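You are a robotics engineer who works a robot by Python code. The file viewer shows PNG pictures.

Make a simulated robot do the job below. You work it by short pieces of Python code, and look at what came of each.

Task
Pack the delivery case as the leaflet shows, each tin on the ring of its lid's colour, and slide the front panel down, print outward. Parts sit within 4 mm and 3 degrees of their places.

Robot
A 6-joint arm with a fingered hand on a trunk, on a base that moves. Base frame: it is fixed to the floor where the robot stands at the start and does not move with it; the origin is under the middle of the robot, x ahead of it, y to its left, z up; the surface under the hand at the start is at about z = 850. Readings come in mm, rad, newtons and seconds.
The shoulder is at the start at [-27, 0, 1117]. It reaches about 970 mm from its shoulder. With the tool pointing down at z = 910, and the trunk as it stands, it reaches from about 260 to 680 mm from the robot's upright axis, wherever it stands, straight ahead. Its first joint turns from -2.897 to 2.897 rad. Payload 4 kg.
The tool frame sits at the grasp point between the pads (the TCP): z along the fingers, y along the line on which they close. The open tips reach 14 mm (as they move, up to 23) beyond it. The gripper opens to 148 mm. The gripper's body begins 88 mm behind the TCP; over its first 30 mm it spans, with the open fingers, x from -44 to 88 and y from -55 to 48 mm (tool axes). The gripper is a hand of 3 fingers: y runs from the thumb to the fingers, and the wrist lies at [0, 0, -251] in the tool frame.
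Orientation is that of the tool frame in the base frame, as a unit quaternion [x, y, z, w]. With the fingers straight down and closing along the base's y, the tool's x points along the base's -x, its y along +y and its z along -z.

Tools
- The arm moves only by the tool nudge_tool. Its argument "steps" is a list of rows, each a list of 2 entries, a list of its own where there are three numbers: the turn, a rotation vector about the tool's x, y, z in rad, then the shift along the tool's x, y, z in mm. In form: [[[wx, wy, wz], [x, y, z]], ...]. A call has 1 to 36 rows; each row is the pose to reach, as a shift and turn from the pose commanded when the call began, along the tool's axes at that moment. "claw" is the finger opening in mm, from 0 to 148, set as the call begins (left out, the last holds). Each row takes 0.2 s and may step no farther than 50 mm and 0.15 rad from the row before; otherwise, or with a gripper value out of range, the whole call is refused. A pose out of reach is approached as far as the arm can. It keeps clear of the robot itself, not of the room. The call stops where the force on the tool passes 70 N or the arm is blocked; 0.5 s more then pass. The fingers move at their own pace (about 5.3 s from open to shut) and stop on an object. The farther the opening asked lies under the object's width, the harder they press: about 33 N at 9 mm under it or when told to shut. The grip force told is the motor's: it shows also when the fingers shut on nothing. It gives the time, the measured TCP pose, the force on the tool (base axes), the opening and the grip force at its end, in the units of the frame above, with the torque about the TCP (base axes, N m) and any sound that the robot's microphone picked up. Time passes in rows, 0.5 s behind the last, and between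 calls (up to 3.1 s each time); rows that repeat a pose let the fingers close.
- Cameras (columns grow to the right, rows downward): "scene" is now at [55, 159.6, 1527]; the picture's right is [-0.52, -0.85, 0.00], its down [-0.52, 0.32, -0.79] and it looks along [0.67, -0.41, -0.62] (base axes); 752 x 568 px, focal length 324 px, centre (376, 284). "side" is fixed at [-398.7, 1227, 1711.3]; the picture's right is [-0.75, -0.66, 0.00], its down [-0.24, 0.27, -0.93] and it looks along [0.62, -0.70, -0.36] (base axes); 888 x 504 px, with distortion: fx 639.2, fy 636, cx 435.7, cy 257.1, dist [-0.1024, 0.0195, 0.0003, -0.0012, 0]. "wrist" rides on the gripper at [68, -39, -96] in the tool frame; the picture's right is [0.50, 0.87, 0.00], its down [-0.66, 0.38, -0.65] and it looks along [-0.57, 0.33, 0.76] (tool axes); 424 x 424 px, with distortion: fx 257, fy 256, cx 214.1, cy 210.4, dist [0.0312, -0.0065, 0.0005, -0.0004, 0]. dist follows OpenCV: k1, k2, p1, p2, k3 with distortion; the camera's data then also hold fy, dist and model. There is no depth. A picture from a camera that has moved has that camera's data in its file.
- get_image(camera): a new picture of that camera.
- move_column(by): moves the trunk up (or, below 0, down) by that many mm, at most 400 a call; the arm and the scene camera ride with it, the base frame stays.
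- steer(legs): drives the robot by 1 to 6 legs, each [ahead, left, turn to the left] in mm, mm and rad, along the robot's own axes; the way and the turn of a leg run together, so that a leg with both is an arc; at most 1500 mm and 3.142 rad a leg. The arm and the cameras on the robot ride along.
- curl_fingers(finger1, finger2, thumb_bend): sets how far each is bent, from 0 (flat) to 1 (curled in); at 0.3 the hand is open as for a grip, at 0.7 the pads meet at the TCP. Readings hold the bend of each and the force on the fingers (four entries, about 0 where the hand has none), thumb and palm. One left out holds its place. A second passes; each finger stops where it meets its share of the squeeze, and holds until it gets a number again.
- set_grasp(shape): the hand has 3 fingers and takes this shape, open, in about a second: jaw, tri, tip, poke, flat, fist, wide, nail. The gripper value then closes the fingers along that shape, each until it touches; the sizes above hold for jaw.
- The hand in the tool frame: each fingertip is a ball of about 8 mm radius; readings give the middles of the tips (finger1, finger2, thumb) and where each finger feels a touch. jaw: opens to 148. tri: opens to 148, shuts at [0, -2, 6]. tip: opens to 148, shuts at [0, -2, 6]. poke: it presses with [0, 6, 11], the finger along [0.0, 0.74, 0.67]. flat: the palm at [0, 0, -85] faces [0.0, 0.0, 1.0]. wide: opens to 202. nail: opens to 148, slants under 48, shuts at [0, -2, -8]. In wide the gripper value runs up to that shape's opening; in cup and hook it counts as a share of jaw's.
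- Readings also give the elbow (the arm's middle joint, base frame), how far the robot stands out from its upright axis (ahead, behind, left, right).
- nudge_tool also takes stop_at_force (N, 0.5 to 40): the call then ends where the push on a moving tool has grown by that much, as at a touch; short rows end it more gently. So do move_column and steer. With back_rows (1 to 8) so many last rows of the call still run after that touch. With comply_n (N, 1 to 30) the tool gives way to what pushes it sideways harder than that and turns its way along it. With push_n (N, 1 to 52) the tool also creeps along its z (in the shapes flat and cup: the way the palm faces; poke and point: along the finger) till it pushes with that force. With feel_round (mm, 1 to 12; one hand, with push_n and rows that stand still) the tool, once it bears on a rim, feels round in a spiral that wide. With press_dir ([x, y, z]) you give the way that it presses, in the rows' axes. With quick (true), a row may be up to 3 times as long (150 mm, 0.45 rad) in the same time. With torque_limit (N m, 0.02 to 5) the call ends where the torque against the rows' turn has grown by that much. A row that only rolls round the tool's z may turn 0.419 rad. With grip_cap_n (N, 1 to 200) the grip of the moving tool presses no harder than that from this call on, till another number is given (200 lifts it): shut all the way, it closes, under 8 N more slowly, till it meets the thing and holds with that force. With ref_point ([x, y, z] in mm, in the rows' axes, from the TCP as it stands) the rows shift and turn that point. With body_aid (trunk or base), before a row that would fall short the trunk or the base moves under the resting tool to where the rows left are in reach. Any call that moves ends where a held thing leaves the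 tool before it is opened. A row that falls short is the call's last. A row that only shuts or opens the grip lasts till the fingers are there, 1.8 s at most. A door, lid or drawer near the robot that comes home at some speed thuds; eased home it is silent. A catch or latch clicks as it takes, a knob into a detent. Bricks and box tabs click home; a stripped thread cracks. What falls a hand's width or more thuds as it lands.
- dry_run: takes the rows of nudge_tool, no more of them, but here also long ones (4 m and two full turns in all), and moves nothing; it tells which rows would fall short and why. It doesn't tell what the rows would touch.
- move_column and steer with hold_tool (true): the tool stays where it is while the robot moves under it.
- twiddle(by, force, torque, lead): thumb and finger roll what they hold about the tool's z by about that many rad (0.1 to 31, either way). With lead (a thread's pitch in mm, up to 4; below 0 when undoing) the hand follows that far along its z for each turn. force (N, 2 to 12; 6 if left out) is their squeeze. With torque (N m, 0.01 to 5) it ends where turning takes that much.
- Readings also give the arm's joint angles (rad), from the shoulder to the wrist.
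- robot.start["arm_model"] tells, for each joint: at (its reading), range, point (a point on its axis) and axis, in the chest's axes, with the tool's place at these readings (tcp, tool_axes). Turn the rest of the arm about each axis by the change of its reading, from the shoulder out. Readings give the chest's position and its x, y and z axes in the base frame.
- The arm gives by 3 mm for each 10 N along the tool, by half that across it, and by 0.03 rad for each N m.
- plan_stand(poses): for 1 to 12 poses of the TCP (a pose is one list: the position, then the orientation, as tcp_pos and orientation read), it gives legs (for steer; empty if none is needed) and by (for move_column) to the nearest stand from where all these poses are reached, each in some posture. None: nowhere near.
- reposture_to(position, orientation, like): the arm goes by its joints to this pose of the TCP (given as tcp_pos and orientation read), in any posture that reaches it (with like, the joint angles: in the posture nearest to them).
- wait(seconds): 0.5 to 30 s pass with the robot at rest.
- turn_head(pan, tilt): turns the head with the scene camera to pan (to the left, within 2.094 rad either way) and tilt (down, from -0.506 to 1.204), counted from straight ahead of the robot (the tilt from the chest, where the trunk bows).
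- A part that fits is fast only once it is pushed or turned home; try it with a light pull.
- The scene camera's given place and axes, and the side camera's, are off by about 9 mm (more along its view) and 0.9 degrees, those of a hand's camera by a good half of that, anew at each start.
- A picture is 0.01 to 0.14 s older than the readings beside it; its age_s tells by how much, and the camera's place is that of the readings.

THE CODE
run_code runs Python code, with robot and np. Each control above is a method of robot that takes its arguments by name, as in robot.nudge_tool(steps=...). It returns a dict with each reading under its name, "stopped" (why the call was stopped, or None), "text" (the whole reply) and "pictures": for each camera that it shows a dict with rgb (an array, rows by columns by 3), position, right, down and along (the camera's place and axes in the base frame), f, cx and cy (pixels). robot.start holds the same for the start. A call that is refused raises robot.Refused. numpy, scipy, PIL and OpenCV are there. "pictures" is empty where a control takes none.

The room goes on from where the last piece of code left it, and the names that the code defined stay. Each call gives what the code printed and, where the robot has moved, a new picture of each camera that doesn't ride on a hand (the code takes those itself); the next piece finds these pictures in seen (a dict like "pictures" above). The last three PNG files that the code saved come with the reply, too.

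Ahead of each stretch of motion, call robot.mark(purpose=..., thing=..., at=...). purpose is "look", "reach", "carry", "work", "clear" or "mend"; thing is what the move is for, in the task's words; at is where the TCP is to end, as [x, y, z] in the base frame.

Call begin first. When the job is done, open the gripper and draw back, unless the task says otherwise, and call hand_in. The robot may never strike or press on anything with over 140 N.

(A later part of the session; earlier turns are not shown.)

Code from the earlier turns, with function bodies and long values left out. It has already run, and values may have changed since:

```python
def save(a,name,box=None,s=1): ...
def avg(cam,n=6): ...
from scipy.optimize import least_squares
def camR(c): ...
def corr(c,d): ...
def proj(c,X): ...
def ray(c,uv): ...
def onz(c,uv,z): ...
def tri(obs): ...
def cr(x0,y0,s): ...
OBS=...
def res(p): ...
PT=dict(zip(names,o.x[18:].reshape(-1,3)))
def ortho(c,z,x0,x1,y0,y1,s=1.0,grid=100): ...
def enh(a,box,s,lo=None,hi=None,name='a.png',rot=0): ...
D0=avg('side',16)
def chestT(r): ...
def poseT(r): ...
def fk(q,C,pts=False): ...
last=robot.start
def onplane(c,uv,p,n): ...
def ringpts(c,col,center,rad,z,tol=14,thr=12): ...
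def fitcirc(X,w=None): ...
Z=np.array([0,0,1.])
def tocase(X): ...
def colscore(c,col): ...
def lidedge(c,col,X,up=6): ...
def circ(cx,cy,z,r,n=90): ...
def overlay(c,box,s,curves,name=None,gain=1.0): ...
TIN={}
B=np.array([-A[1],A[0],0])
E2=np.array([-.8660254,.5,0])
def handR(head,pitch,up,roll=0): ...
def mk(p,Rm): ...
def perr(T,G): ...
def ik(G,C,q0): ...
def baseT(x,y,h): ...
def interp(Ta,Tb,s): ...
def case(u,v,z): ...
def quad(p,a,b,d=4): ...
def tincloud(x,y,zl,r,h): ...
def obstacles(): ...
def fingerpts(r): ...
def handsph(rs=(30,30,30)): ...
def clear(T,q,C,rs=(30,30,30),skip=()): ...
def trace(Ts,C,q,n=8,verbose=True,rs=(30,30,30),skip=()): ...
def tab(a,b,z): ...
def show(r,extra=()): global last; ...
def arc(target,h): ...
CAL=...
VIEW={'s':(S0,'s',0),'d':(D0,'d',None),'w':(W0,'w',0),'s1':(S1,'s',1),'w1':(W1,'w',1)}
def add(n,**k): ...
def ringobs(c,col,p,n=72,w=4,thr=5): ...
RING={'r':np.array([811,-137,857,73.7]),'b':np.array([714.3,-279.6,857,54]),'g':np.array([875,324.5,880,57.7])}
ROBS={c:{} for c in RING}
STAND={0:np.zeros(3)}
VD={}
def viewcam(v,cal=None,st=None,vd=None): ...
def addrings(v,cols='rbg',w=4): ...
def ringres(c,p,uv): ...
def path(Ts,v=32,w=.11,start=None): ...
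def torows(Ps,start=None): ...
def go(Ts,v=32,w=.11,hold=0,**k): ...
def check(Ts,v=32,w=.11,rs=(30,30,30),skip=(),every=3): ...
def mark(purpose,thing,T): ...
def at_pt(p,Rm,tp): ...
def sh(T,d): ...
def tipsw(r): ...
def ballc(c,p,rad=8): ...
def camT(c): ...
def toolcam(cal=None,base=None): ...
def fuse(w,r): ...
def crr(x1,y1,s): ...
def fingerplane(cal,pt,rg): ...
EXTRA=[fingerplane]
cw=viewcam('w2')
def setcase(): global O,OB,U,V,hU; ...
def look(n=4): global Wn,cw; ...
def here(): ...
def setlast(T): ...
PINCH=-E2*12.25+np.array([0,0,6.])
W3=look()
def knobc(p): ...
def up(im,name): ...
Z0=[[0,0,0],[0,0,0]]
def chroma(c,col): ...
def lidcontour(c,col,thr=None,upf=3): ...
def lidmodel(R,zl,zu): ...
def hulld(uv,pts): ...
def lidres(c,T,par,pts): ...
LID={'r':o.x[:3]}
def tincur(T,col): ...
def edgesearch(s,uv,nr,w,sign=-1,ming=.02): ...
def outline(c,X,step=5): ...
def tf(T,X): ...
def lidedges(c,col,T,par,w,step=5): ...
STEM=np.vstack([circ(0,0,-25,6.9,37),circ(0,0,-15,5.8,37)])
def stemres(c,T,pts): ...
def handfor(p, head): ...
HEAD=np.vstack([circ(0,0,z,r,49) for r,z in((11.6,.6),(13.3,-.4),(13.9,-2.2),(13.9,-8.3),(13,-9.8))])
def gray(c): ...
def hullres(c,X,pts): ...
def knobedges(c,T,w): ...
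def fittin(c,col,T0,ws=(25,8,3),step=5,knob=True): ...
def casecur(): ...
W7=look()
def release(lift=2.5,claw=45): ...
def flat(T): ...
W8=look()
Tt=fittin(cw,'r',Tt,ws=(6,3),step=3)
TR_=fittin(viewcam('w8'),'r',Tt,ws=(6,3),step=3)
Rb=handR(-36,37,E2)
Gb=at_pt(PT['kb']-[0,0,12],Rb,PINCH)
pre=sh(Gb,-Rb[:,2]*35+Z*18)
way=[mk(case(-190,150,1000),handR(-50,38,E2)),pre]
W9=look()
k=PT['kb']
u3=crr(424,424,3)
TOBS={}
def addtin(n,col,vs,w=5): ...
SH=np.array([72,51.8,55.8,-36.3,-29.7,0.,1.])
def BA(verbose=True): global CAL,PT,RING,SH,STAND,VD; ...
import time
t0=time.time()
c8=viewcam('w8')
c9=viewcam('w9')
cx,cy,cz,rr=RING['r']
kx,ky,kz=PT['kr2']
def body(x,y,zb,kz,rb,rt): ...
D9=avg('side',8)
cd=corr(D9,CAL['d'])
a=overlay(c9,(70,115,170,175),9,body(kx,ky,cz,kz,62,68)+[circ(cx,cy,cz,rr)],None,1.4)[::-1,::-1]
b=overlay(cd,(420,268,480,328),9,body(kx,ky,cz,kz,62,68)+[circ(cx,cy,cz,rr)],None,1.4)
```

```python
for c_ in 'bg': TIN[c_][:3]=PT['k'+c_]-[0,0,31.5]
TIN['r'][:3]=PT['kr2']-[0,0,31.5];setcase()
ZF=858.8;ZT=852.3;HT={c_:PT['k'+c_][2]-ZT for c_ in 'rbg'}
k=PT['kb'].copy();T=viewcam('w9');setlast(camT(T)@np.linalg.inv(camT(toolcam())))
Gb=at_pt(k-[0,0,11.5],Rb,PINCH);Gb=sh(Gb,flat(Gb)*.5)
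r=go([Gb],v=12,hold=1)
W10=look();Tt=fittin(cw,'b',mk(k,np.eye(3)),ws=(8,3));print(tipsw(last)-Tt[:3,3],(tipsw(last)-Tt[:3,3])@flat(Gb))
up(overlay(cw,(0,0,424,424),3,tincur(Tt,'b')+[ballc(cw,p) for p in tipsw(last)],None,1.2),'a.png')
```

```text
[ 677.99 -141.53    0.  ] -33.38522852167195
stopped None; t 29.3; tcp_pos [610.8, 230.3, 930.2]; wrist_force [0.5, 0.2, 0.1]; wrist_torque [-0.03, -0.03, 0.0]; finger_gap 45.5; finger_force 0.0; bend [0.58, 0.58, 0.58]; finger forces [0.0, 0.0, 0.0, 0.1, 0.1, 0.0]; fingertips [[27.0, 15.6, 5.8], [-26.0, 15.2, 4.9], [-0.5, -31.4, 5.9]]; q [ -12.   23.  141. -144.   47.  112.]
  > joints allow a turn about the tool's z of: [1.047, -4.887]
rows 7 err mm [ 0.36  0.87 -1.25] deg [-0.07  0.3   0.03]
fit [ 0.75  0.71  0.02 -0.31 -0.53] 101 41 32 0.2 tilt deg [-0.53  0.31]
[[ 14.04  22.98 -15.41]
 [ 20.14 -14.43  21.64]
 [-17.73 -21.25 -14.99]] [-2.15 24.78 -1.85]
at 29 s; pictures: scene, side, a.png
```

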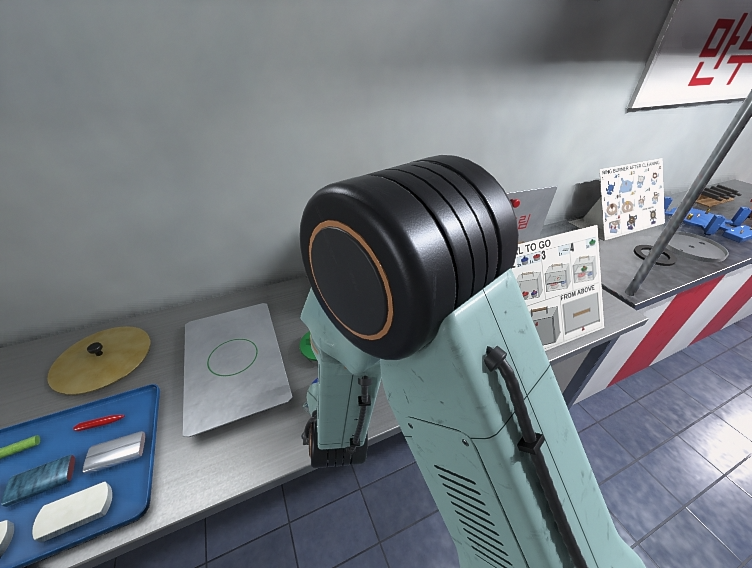

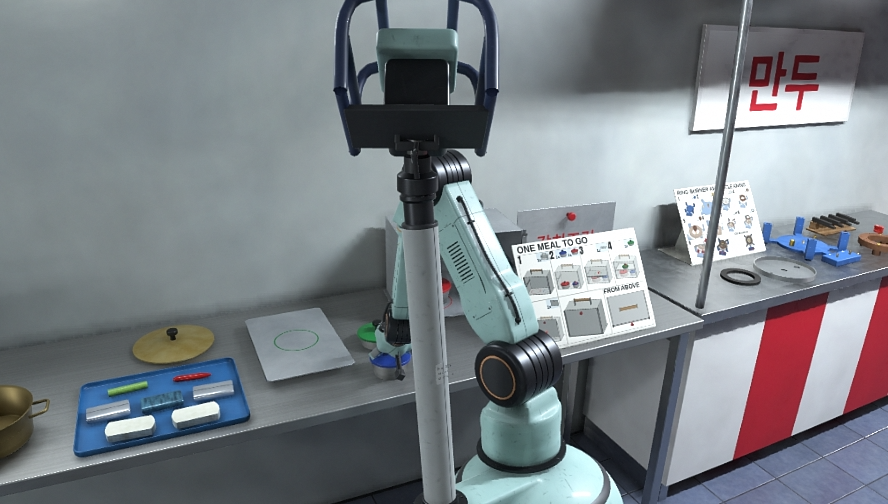

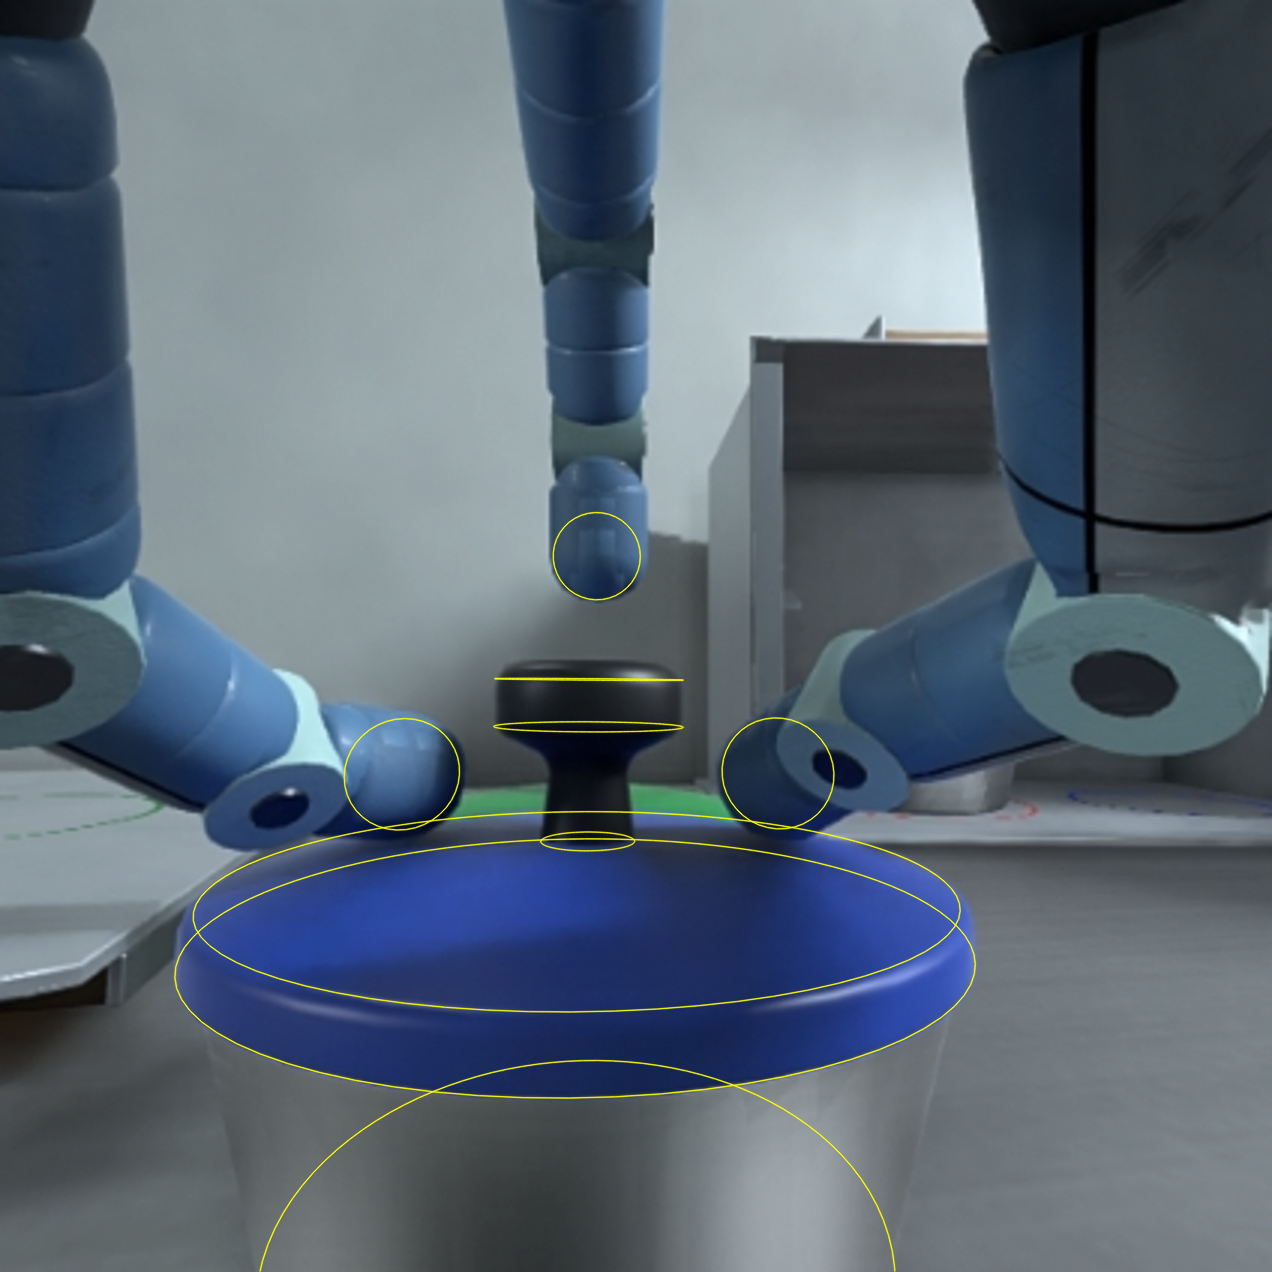

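```python
r=robot.nudge_tool(steps=[Z0],claw=0,grip_cap_n=11);show(r)
look();Tg=here();setlast(Tg);Tt=fittin(cw,'b',Tt,ws=(8,3));INH=np.linalg.inv(Tg)@Tt
dest=handfor(np.r_[RING['b'][:2],ZF+HT['b']],-61)
mark('carry','blue tin',dest)
way=[sh(Tg,[0,0,18]),handfor(case(-215,140,ZF+HT['b']+18),-56),handfor(case(-70,-5,ZF+HT['b']+16),-62)]
check(way+[dest],v=28,skip=('b',))
if sorted(last['finger forces'])[-2]>3:
    r=go(way,v=28,hold=2)
    W11=look();Tt=fittin(cw,'b',here()@INH)
    up(overlay(cw,(0,0,424,424),3,tincur(Tt,'b')+tincur(mk(PT['kr2'],np.eye(3)),'r')+[circ(*RING['r']),circ(*RING['b'])],None,1.2),'a.png')
```

```text
stopped None; t 31.7; tcp_pos [611.0, 230.3, 930.1]; wrist_force [0.2, -0.7, -0.6]; wrist_torque [-0.05, -0.04, 0.02]; finger_gap 25.0; finger_force 7.8; bend [0.63, 0.69, 0.62]; finger forces [5.1, 5.4, 0.1, 0.0, 4.3, 0.1]; fingertips [[18.6, 9.9, 4.3], [-8.3, 4.9, 5.0], [-0.1, -21.0, 4.8]]; q [ -12.   23.  141. -144.   47.  112.]
  > mean force: [0.21, -0.22, 0.19]
  > touch: [[14.5, 7.8, 2.4], [-4.5, 2.1, 7.0], [-0.6, -16.2, 2.5]]
  > joints allow a turn about the tool's z of: [1.047, -4.887]
fit [-0.24  0.08 -0.23  0.13  0.19] 115 36 31 0.15 tilt deg [-0.34  0.17]
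1 [ -12.   19.  142. -142.   44.  109.] err 0.0 min5 44 step 1  {'tab': 55}
2 [  -3.   19.  140. -138.   42.  108.] err 0.0 min5 42 step 3  {}
3 [   6.   21.  132. -131.   38.  103.] err 0.0 min5 38 step 3  {}
4 [  14.   26.  122. -132.   32.   99.] err 0.0 min5 32 step 4  {}
5 [  21.   32.  109. -134.   25.   95.] err 0.0 min5 25 step 5  {}
6 [  25.   39.   94. -128.   17.   84.] err 0.0 min5 17 step 6  {}
7 [ 28.  50.  73. -92.  11.  45.] err 0.0 min5 11 step 18  {'case': 51, 'r': 46}
8 [ 28.  60.  52. -46.  14.  -3.] err 0.0 min5 11 step 17  {'case': 14, 'leaf': 50, 'r': 43, 'tab': 56}
23 every row is in reach
fingertips at the last pose, as now bent (base frame): [[733.0, -272.0, 926.0], [723.0, -293.0, 943.0], [701.0, -291.0, 926.0]]
stopped stopped in row 5: the held thing left the tool; the commanded pose is now the measured one; t 33.2; tcp_pos [594.8, 179.9, 953.6]; wrist_force [-0.8, -0.1, -0.8]; wrist_torque [0.0, 0.02, 0.02]; finger_gap 14.6; finger_force 0.1; bend [0.69, 0.74, 0.65]; finger forces [0.2, 0.0, 0.1, 0.0, 0.0, 0.0]; fingertips [[10.5, 6.5, 3.0], [0.6, -0.4, 2.0], [0.2, -13.0, 4.5]]; q [  -6.   19.  141. -140.   43.  109.]
  > joints allow a turn about the tool's z of: [1.047, -4.887]
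  > stopped in row 5: the held thing left the tool; the commanded pose is now the measured one
rows 18 err mm [-23.38 290.15   0.86] deg [-0.05 -0.39 18.35]
fit [  1.43   0.58  -4.11 -16.52  -7.82] 4 21 5 1.09 tilt deg [-8.01 16.29]
at 34 s; pictures: scene, side, a.png
```

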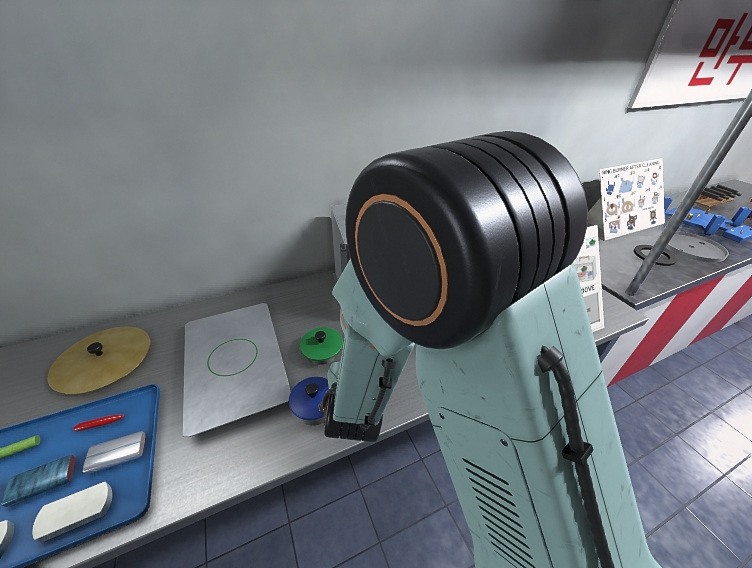

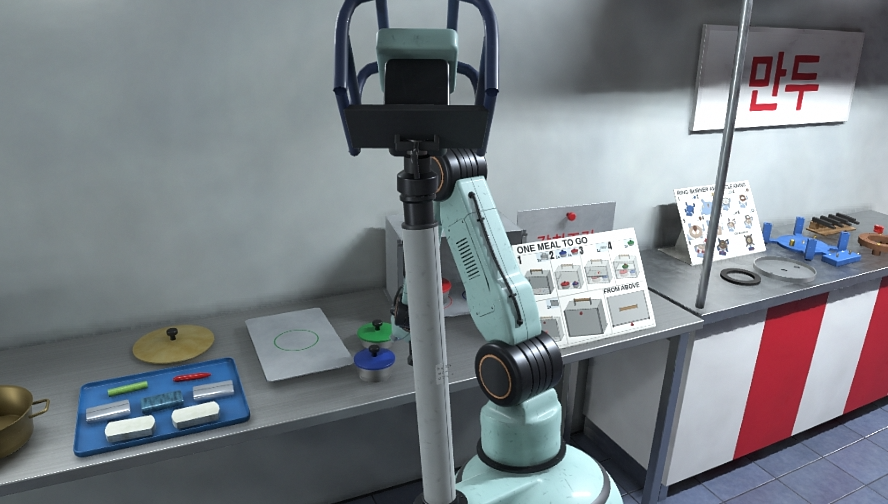

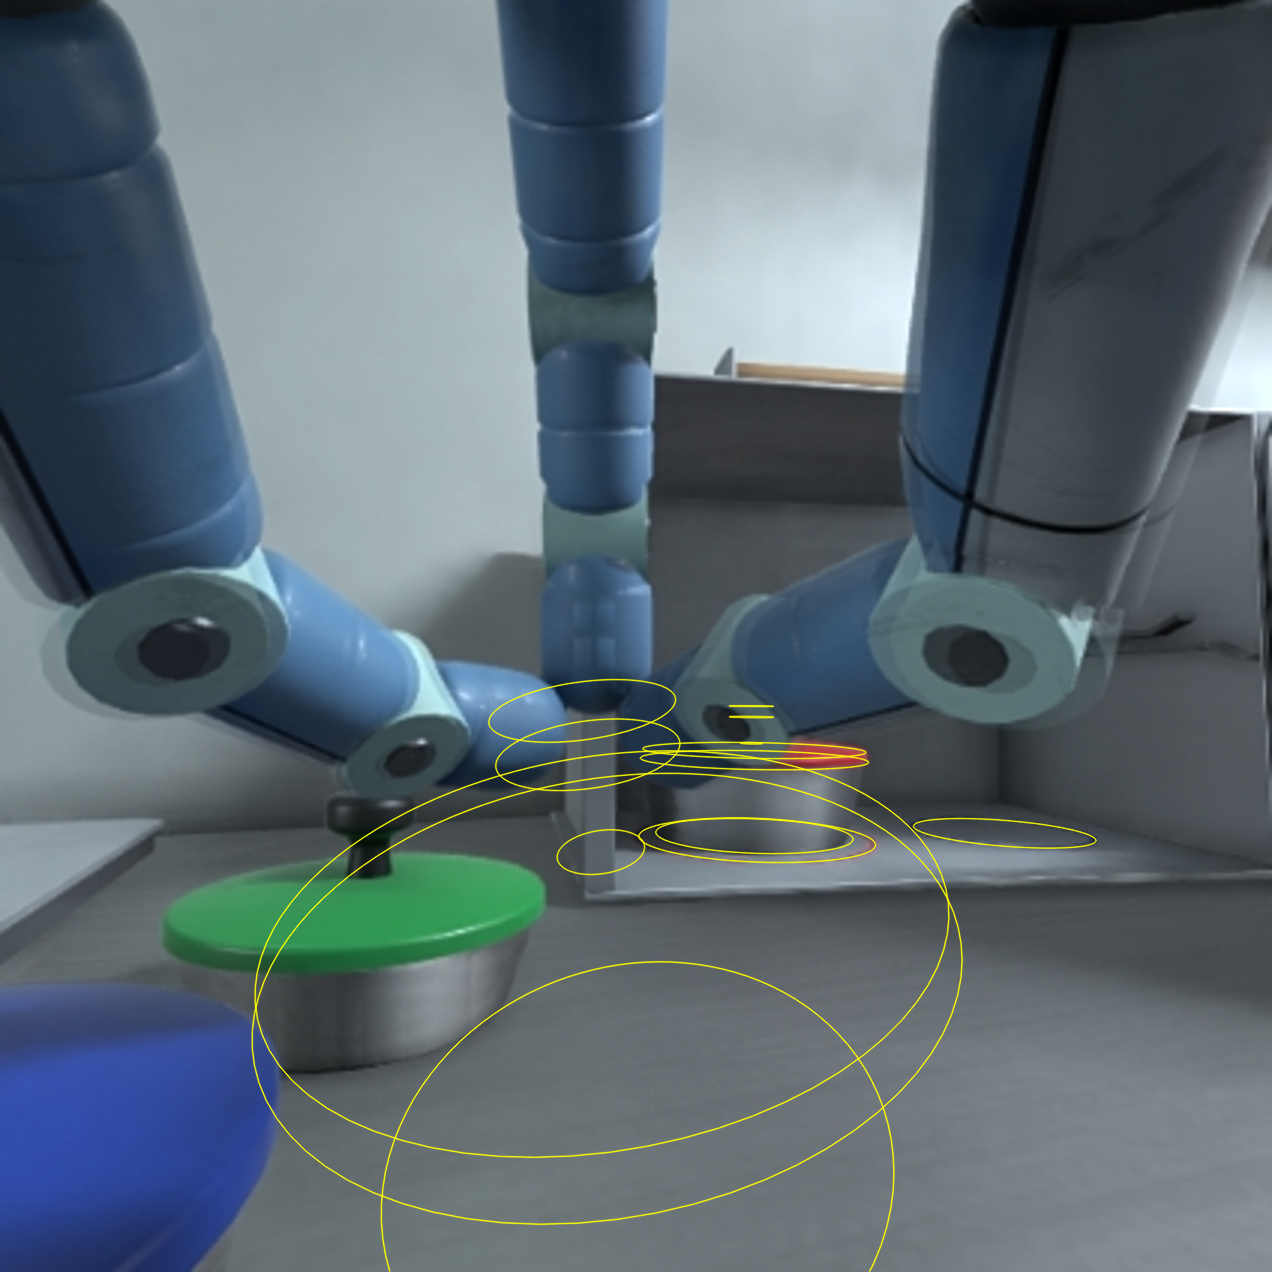

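```python
W11=look();S11=avg('scene',8);D11=avg('side',8);cs=corr(S11,CAL['s']);cd=corr(D11,CAL['d'])
kb0=onz(cd,(374,349.5),PT['kb'][2])[0];print(kb0)
def fitpos(views,col,p0,ws=(5,2.5),fixz=True):
    p=np.array(p0,float)
    for w in ws:
        E=[(c,lidedges(c,col,mk(p,np.eye(3)),LID[col],w*(3 if np.linalg.norm(c['position']-p)<300 else 1),3)) for c in views]
        o=least_squares(lambda x:np.concatenate([lidres(c,mk(x,np.eye(3)),LID[col],e) for c,e in E if len(e)]+[np.full(20,(x[2]-p0[2])*(1 if fixz else .01))]),p,loss='cauchy');p=o.x
    print(p,[len(e) for c,e in E],np.median(abs(o.fun)));return p
kb1=fitpos([cs,cd],'b',kb0);kb1=fitpos([cs,cd,cw],'b',kb1)
a=overlay(cd,(235,295,430,395),7,tincur(mk(kb1,np.eye(3)),'b')+[PT[n] for n in('sNL','sNR','sFL','sFR')]+[circ(*RING['g'])],None,1.3);b=overlay(corr(D0,CAL['d']),(235,295,430,395),7,[PT[n] for n in('sNL','sNR','sFL','sFR')]+[circ(*RING['g'])],None,1.3)
save(np.vstack([a,b]),'a.png')
overlay(cs,(170,290,370,445),7,tincur(mk(kb1,np.eye(3)),'b')+[PT[n] for n in('sNL','sNR','sFL','sFR')]+[circ(*RING['g'])],'b.png',1.3);
```

```text
[620.19 274.52 929.56]
[628.83 265.96 929.55] [35, 32] 0.08901205476329586
[629.88 266.09 930.08] [35, 33, 58] 0.3422444435195766
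at 34 s; pictures: a.png, b.png
```

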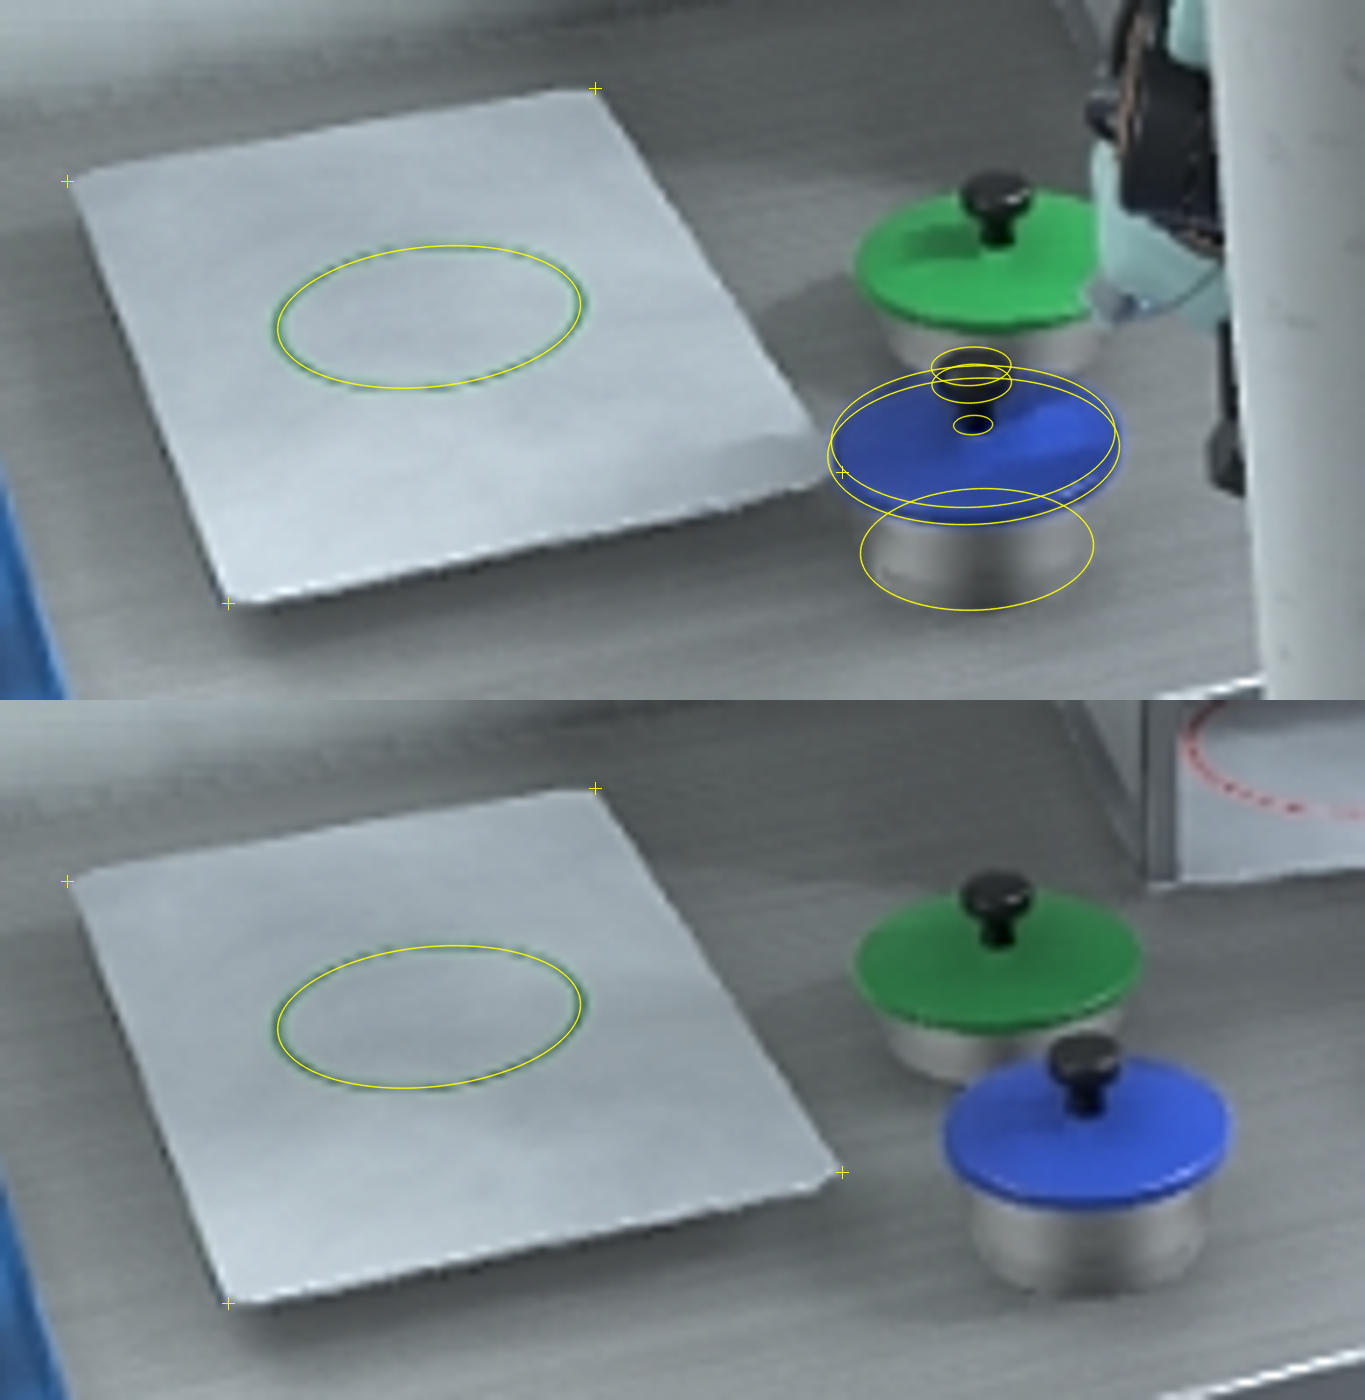

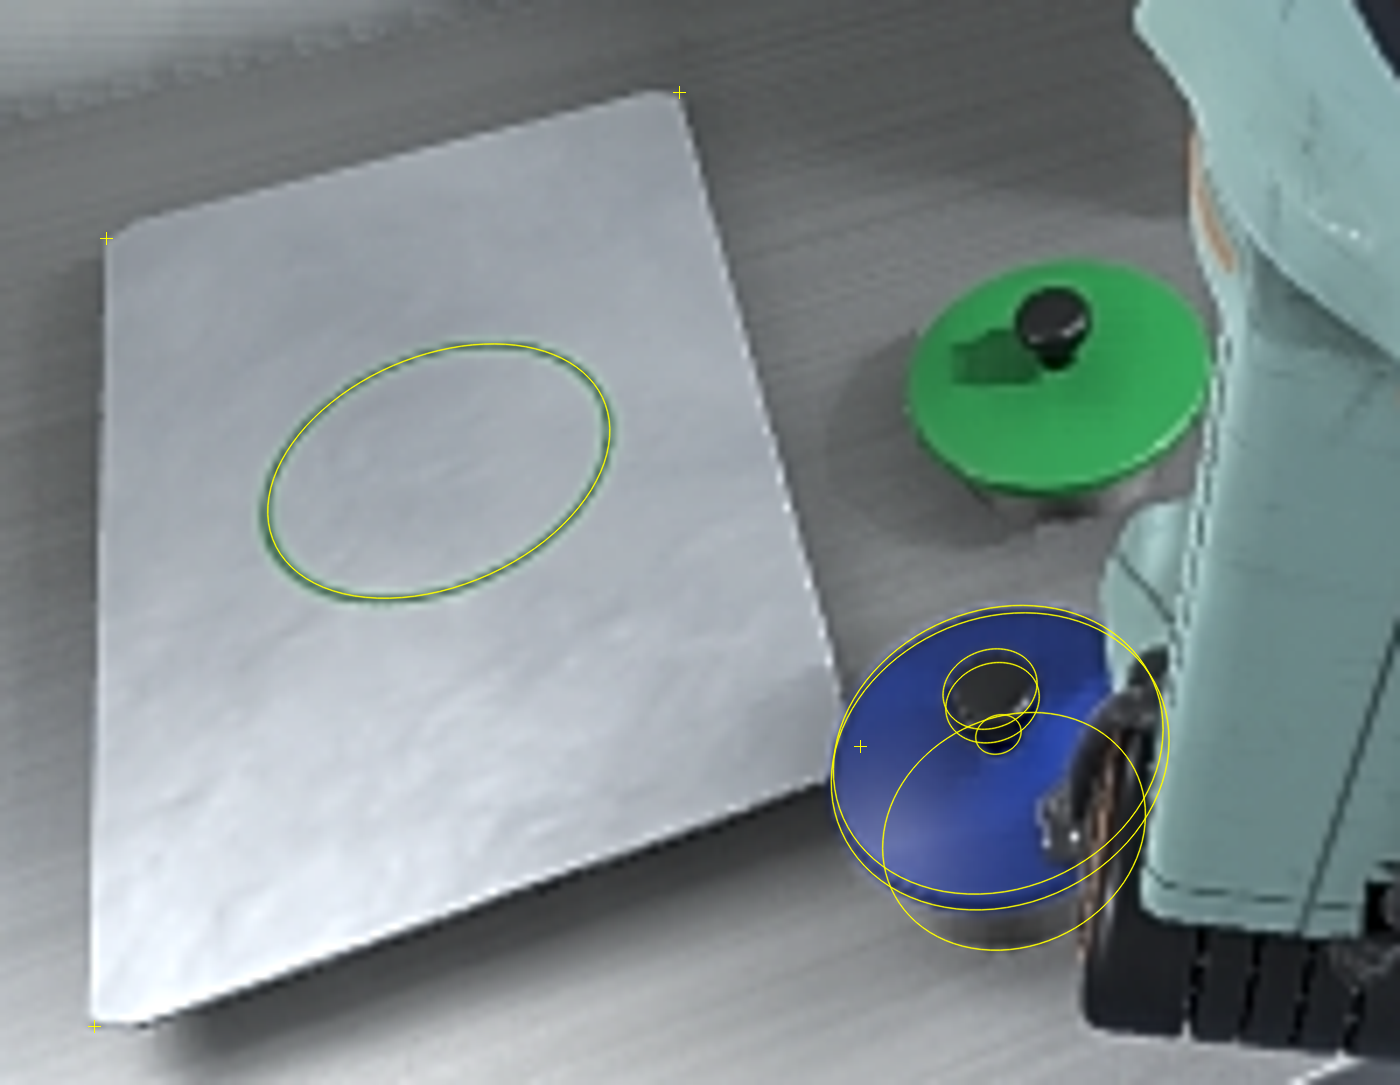

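```python
k=np.array([629.5,266.0,929.7]);TIN['b'][:3]=k-[0,0,31.5];OB=obstacles();setlast(here())
Rb=handR(-33,37,E2);NECK=-E2*9+np.array([0,0,5.])
Gb=at_pt(k-[0,0,14.5],Rb,NECK);Gb=sh(Gb,-flat(Gb)*1)
pre=sh(Gb,-flat(Gb)*14+Z*16)
way=[sh(Gb,-flat(Gb)*32+Z*38-B*22),pre];check(way,v=14)
mark('mend','blue tin',Gb)
r=go(way,v=14,hold=1,claw=46)
look();Tt=fittin(cw,'b',mk(k,np.eye(3)),ws=(8,3))
up(overlay(cw,(0,0,424,424),2,tincur(Tt,'b')+[ballc(cw,p) for p in tipsw(last)],None,1.2),'a.png')
```

```text
1 [  -9.   17.  143. -139.   44.  109.] err 0.0 min5 43 step 1  {'b': 24}
2 [ -14.   15.  146. -141.   45.  110.] err 0.0 min5 44 step 2  {'b': 12}
3 [ -17.   16.  145. -140.   46.  109.] err 0.0 min5 45 step 1  {'b': 9}
4 [ -18.   21.  142. -139.   47.  110.] err 0.0 min5 46 step 2  {'b': 4}
11 every row is in reach
fingertips at the last pose, as now bent (base frame): [[625.0, 283.0, 932.0], [624.0, 269.0, 942.0], [612.0, 263.0, 933.0]]
stopped None; t 36.1; tcp_pos [618.4, 271.2, 943.1]; wrist_force [-0.2, 0.4, 0.4]; wrist_torque [0.04, 0.02, 0.01]; finger_gap 43.8; finger_force 0.1; bend [0.57, 0.58, 0.58]; finger forces [0.0, 0.0, 0.0, 0.0, 0.1, 0.0]; fingertips [[26.8, 14.9, 6.2], [-27.2, 15.1, 5.8], [-0.7, -31.3, 6.3]]; q [ -18.   21.  142. -139.   47.  110.]
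  > joints allow a turn about the tool's z of: [1.047, -4.887]
rows 12 err mm [ 0.29 -2.19  1.7 ] deg [0.03 0.02 0.14]
fit [ 0.96 -1.18  1.15 -0.04 -0.22] 100 29 27 0.11 tilt deg [-0.22  0.04]
at 36 s; pictures: scene, side, a.png
```

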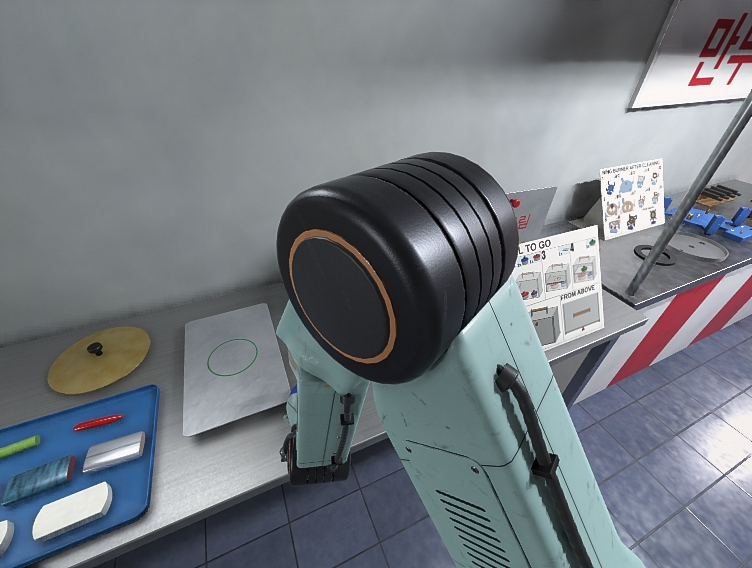

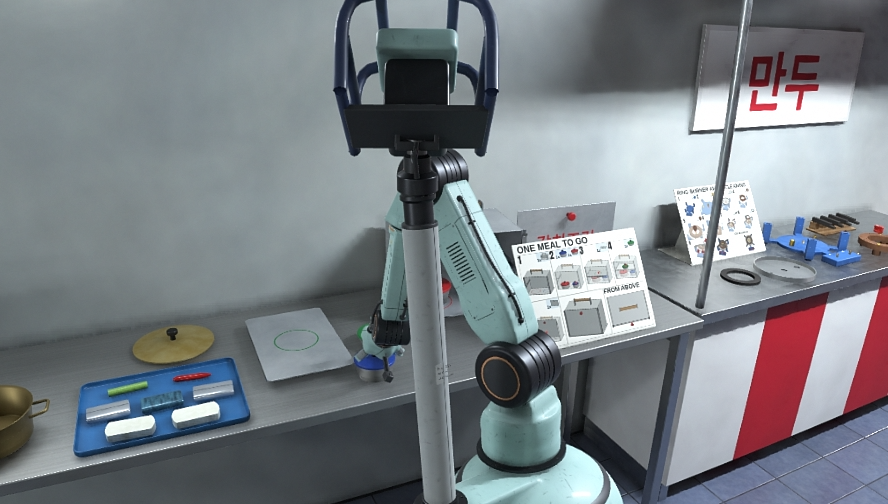

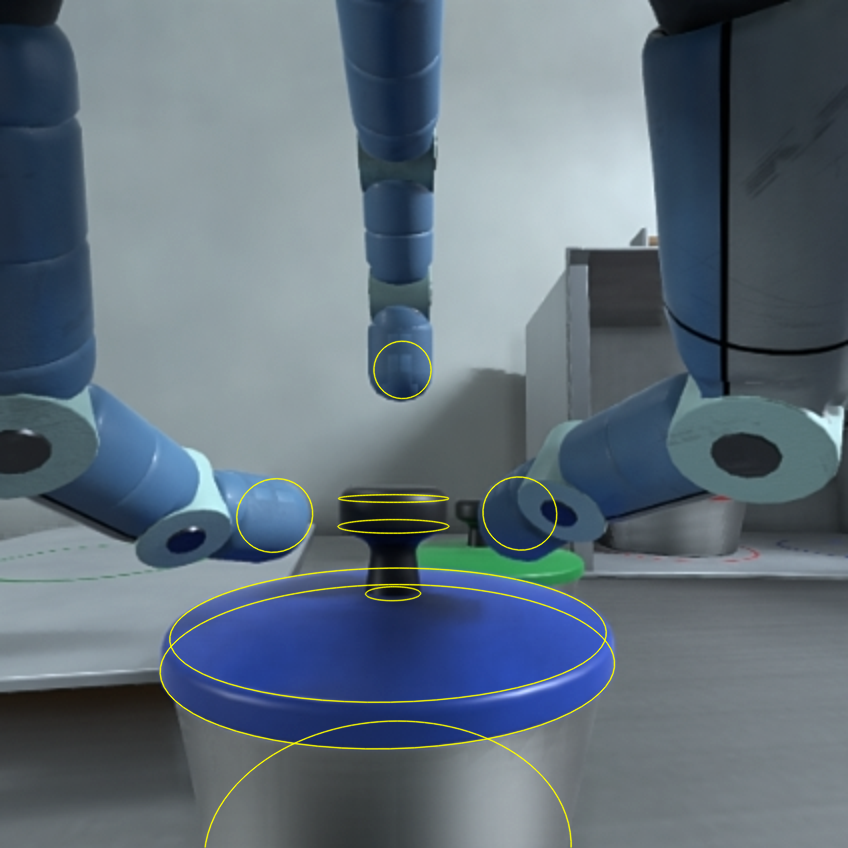

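```python
setlast(here());k=Tt[:3,3].copy()
Gb=at_pt(k-[0,0,14],Rb,NECK);Gb=sh(Gb,-flat(Gb)*.5)
r=go([sh(Gb,-flat(Gb)*11+Z*3),Gb],v=7,hold=1,claw=34,grip_cap_n=20)
look();Tt=fittin(cw,'b',mk(k,np.eye(3)),ws=(8,3))
def reltips():
    T=here();d=flat(T);return (tf(T,last['fingertips'])-Tt[:3,3])@np.array([d,np.cross(Z,d),Z]).T
print(reltips());a=overlay(cw,(62,62,362,300),3,[],None,1.3)[::-1,::-1]
r=robot.curl_fingers(finger1=0.7,thumb_bend=0.7,finger2=0.63);show(r)
look();Tt=fittin(cw,'b',Tt,ws=(8,3));print(reltips())
save(np.vstack([a,overlay(cw,(62,62,362,300),3,[],None,1.3)[::-1,::-1]]),'a.png')
```

```text
stopped None; t 37.7; tcp_pos [630.3, 266.0, 927.0]; wrist_force [-0.4, 0.8, 3.4]; wrist_torque [0.01, 0.02, -0.01]; finger_gap 34.6; finger_force 0.1; bend [0.61, 0.61, 0.61]; finger forces [0.5, 0.0, 0.0, 0.0, 2.8, 0.0]; fingertips [[21.3, 12.6, 5.9], [-21.1, 12.3, 5.8], [-0.4, -24.1, 5.1]]; q [ -17.   25.  139. -141.   47.  111.]
  > touch: [[28.7, 12.5, 11.3], -, [4.5, -24.9, 14.1]]
  > joints allow a turn about the tool's z of: [1.047, -4.887]
rows 7 err mm [-0.93  1.69 -0.05] deg [-0.07 -0.12  0.17]
fit [-1.02  0.92 -1.05 -0.21 -0.56] 87 40 30 0.2 tilt deg [-0.56  0.21]
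[[ -1.73  22.2  -16.56]
 [ 20.15   0.77  12.76]
 [ -2.09 -20.43 -15.7 ]]
stopped None; t 38.9; tcp_pos [631.1, 265.7, 925.5]; wrist_force [-0.5, 0.4, -0.3]; wrist_torque [-0.08, 0.01, 0.02]; finger_gap 11.4; finger_force 9.0; bend [0.65, 0.63, 0.69]; finger forces [4.4, 0.0, 0.1, 0.0, 13.3, 0.0]; fingertips [[13.0, 7.9, 9.7], [-17.1, 10.9, 5.9], [0.6, -15.5, 7.8]]; q [ -17.   25.  139. -142.   47.  111.]
  > mean force: [-0.7, 0.03, 1.28]
  > touch: [[8.7, 6.2, 6.1], -, [2.9, -13.7, 11.7]]
fit [ 2.14 -0.78  0.29 -0.04  0.24] 91 30 22 0.14 tilt deg [-0.32  0.24]
[[  2.73  13.55 -16.03]
 [ 16.28   1.19   8.33]
 [  0.69 -12.92 -15.58]]
at 39 s; pictures: scene, side, a.png
```

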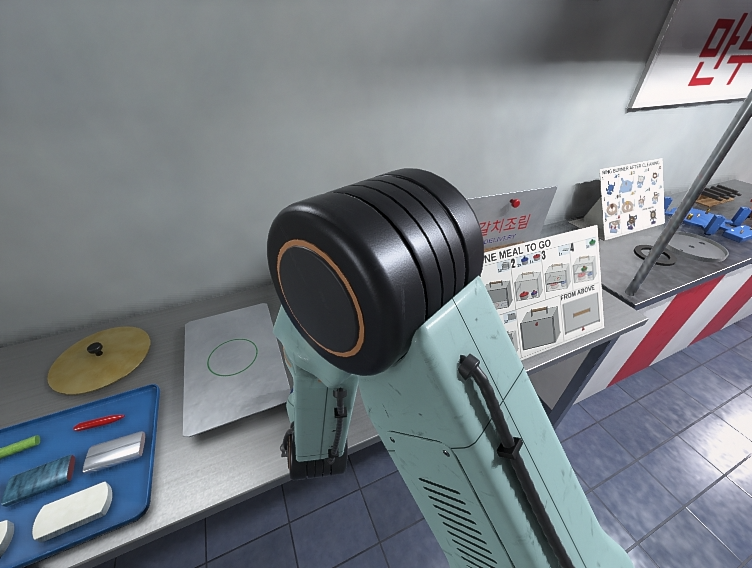

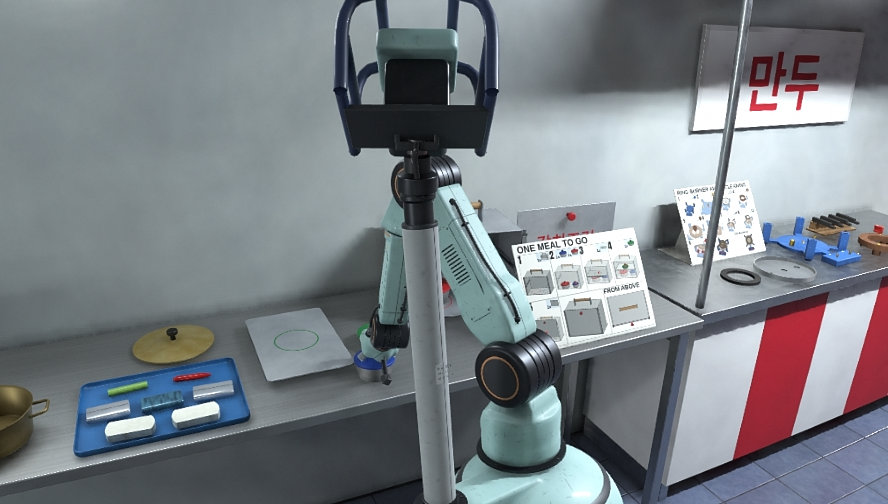

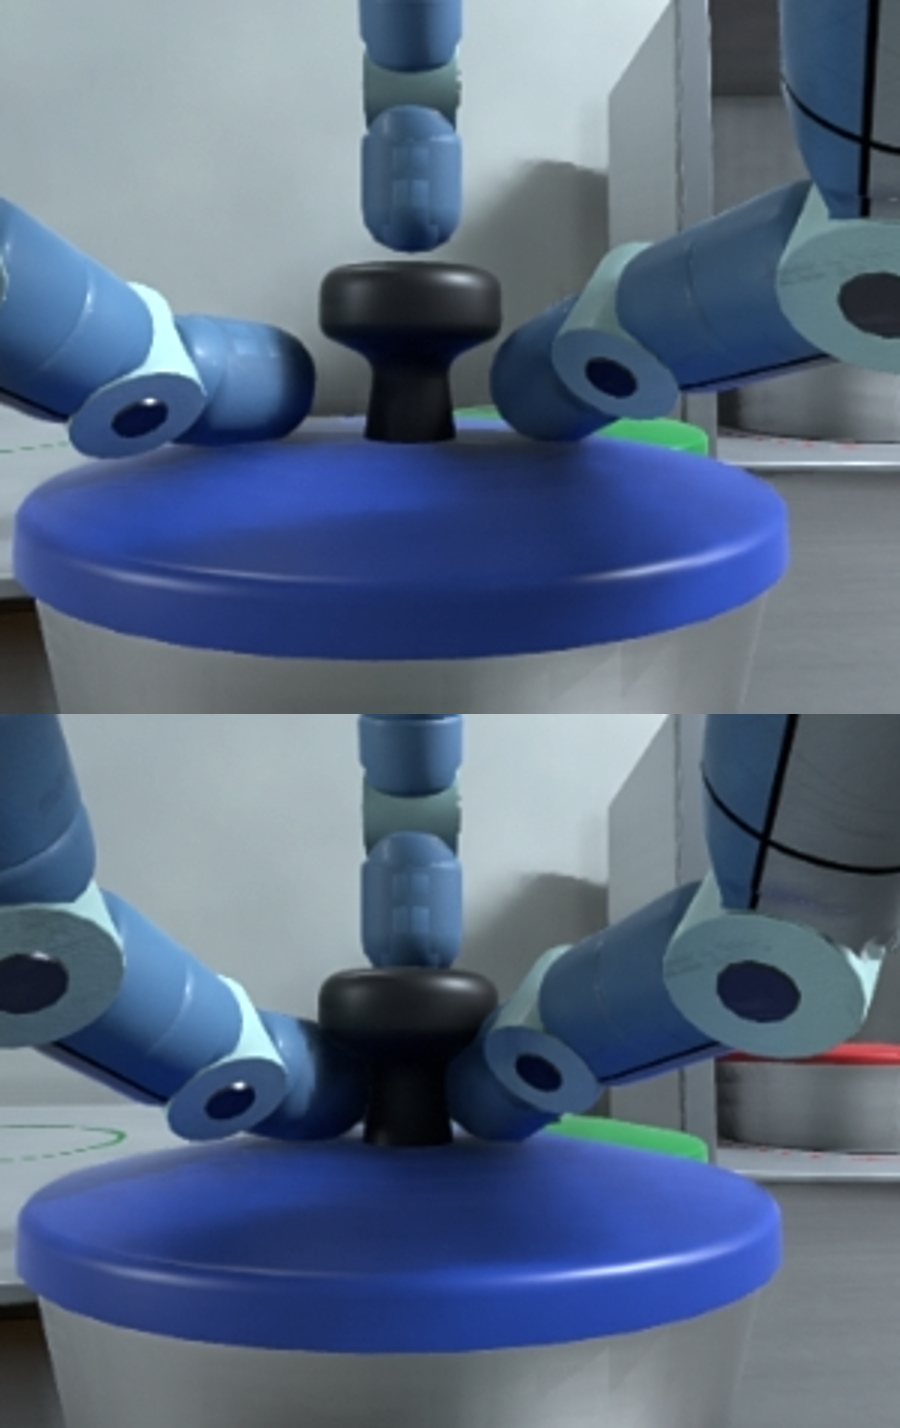

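```python
Tg=here();setlast(Tg);INH=np.linalg.inv(Tg)@Tt
dest=handfor(np.r_[RING['b'][:2],ZF+HT['b']],-61)
mark('carry','blue tin',dest)
r=go([sh(Tg,Z*9-B*4)],v=3,hold=3)
look();Tt=fittin(cw,'b',here()@INH);print(reltips())
up(overlay(cw,(0,0,424,424),2.5,tincur(Tt,'b'),None,1.3),'a.png')
```

```text
stopped None; t 40.8; tcp_pos [628.7, 261.3, 934.1]; wrist_force [0.7, -0.2, -2.7]; wrist_torque [-0.03, 0.0, -0.02]; finger_gap 10.0; finger_force 3.3; bend [0.66, 0.63, 0.69]; finger forces [3.1, 0.1, 0.0, 0.1, 3.6, 0.0]; fingertips [[11.2, 7.1, 9.0], [-17.1, 10.9, 5.9], [0.4, -16.2, 9.0]]; q [ -16.   23.  140. -142.   46.  110.]
  > mean force: [0.18, 0.11, -2.83]
  > touch: [[7.2, 3.8, 5.9], -, [0.7, -15.9, 7.0]]
  > joints allow a turn about the tool's z of: [1.047, -4.887]
rows 9 err mm [-0.83 -0.56 -0.67] deg [ 0.09 -0.09  0.06]
fit [-1.34 -2.82  0.29  4.97 -1.53] 93 33 19 0.13 tilt deg [-1.9  -4.82]
[[  2.49  15.09 -14.94]
 [ 15.88   4.25   8.03]
 [  1.12 -10.49 -16.76]]
at 41 s; pictures: scene, side, a.png
```

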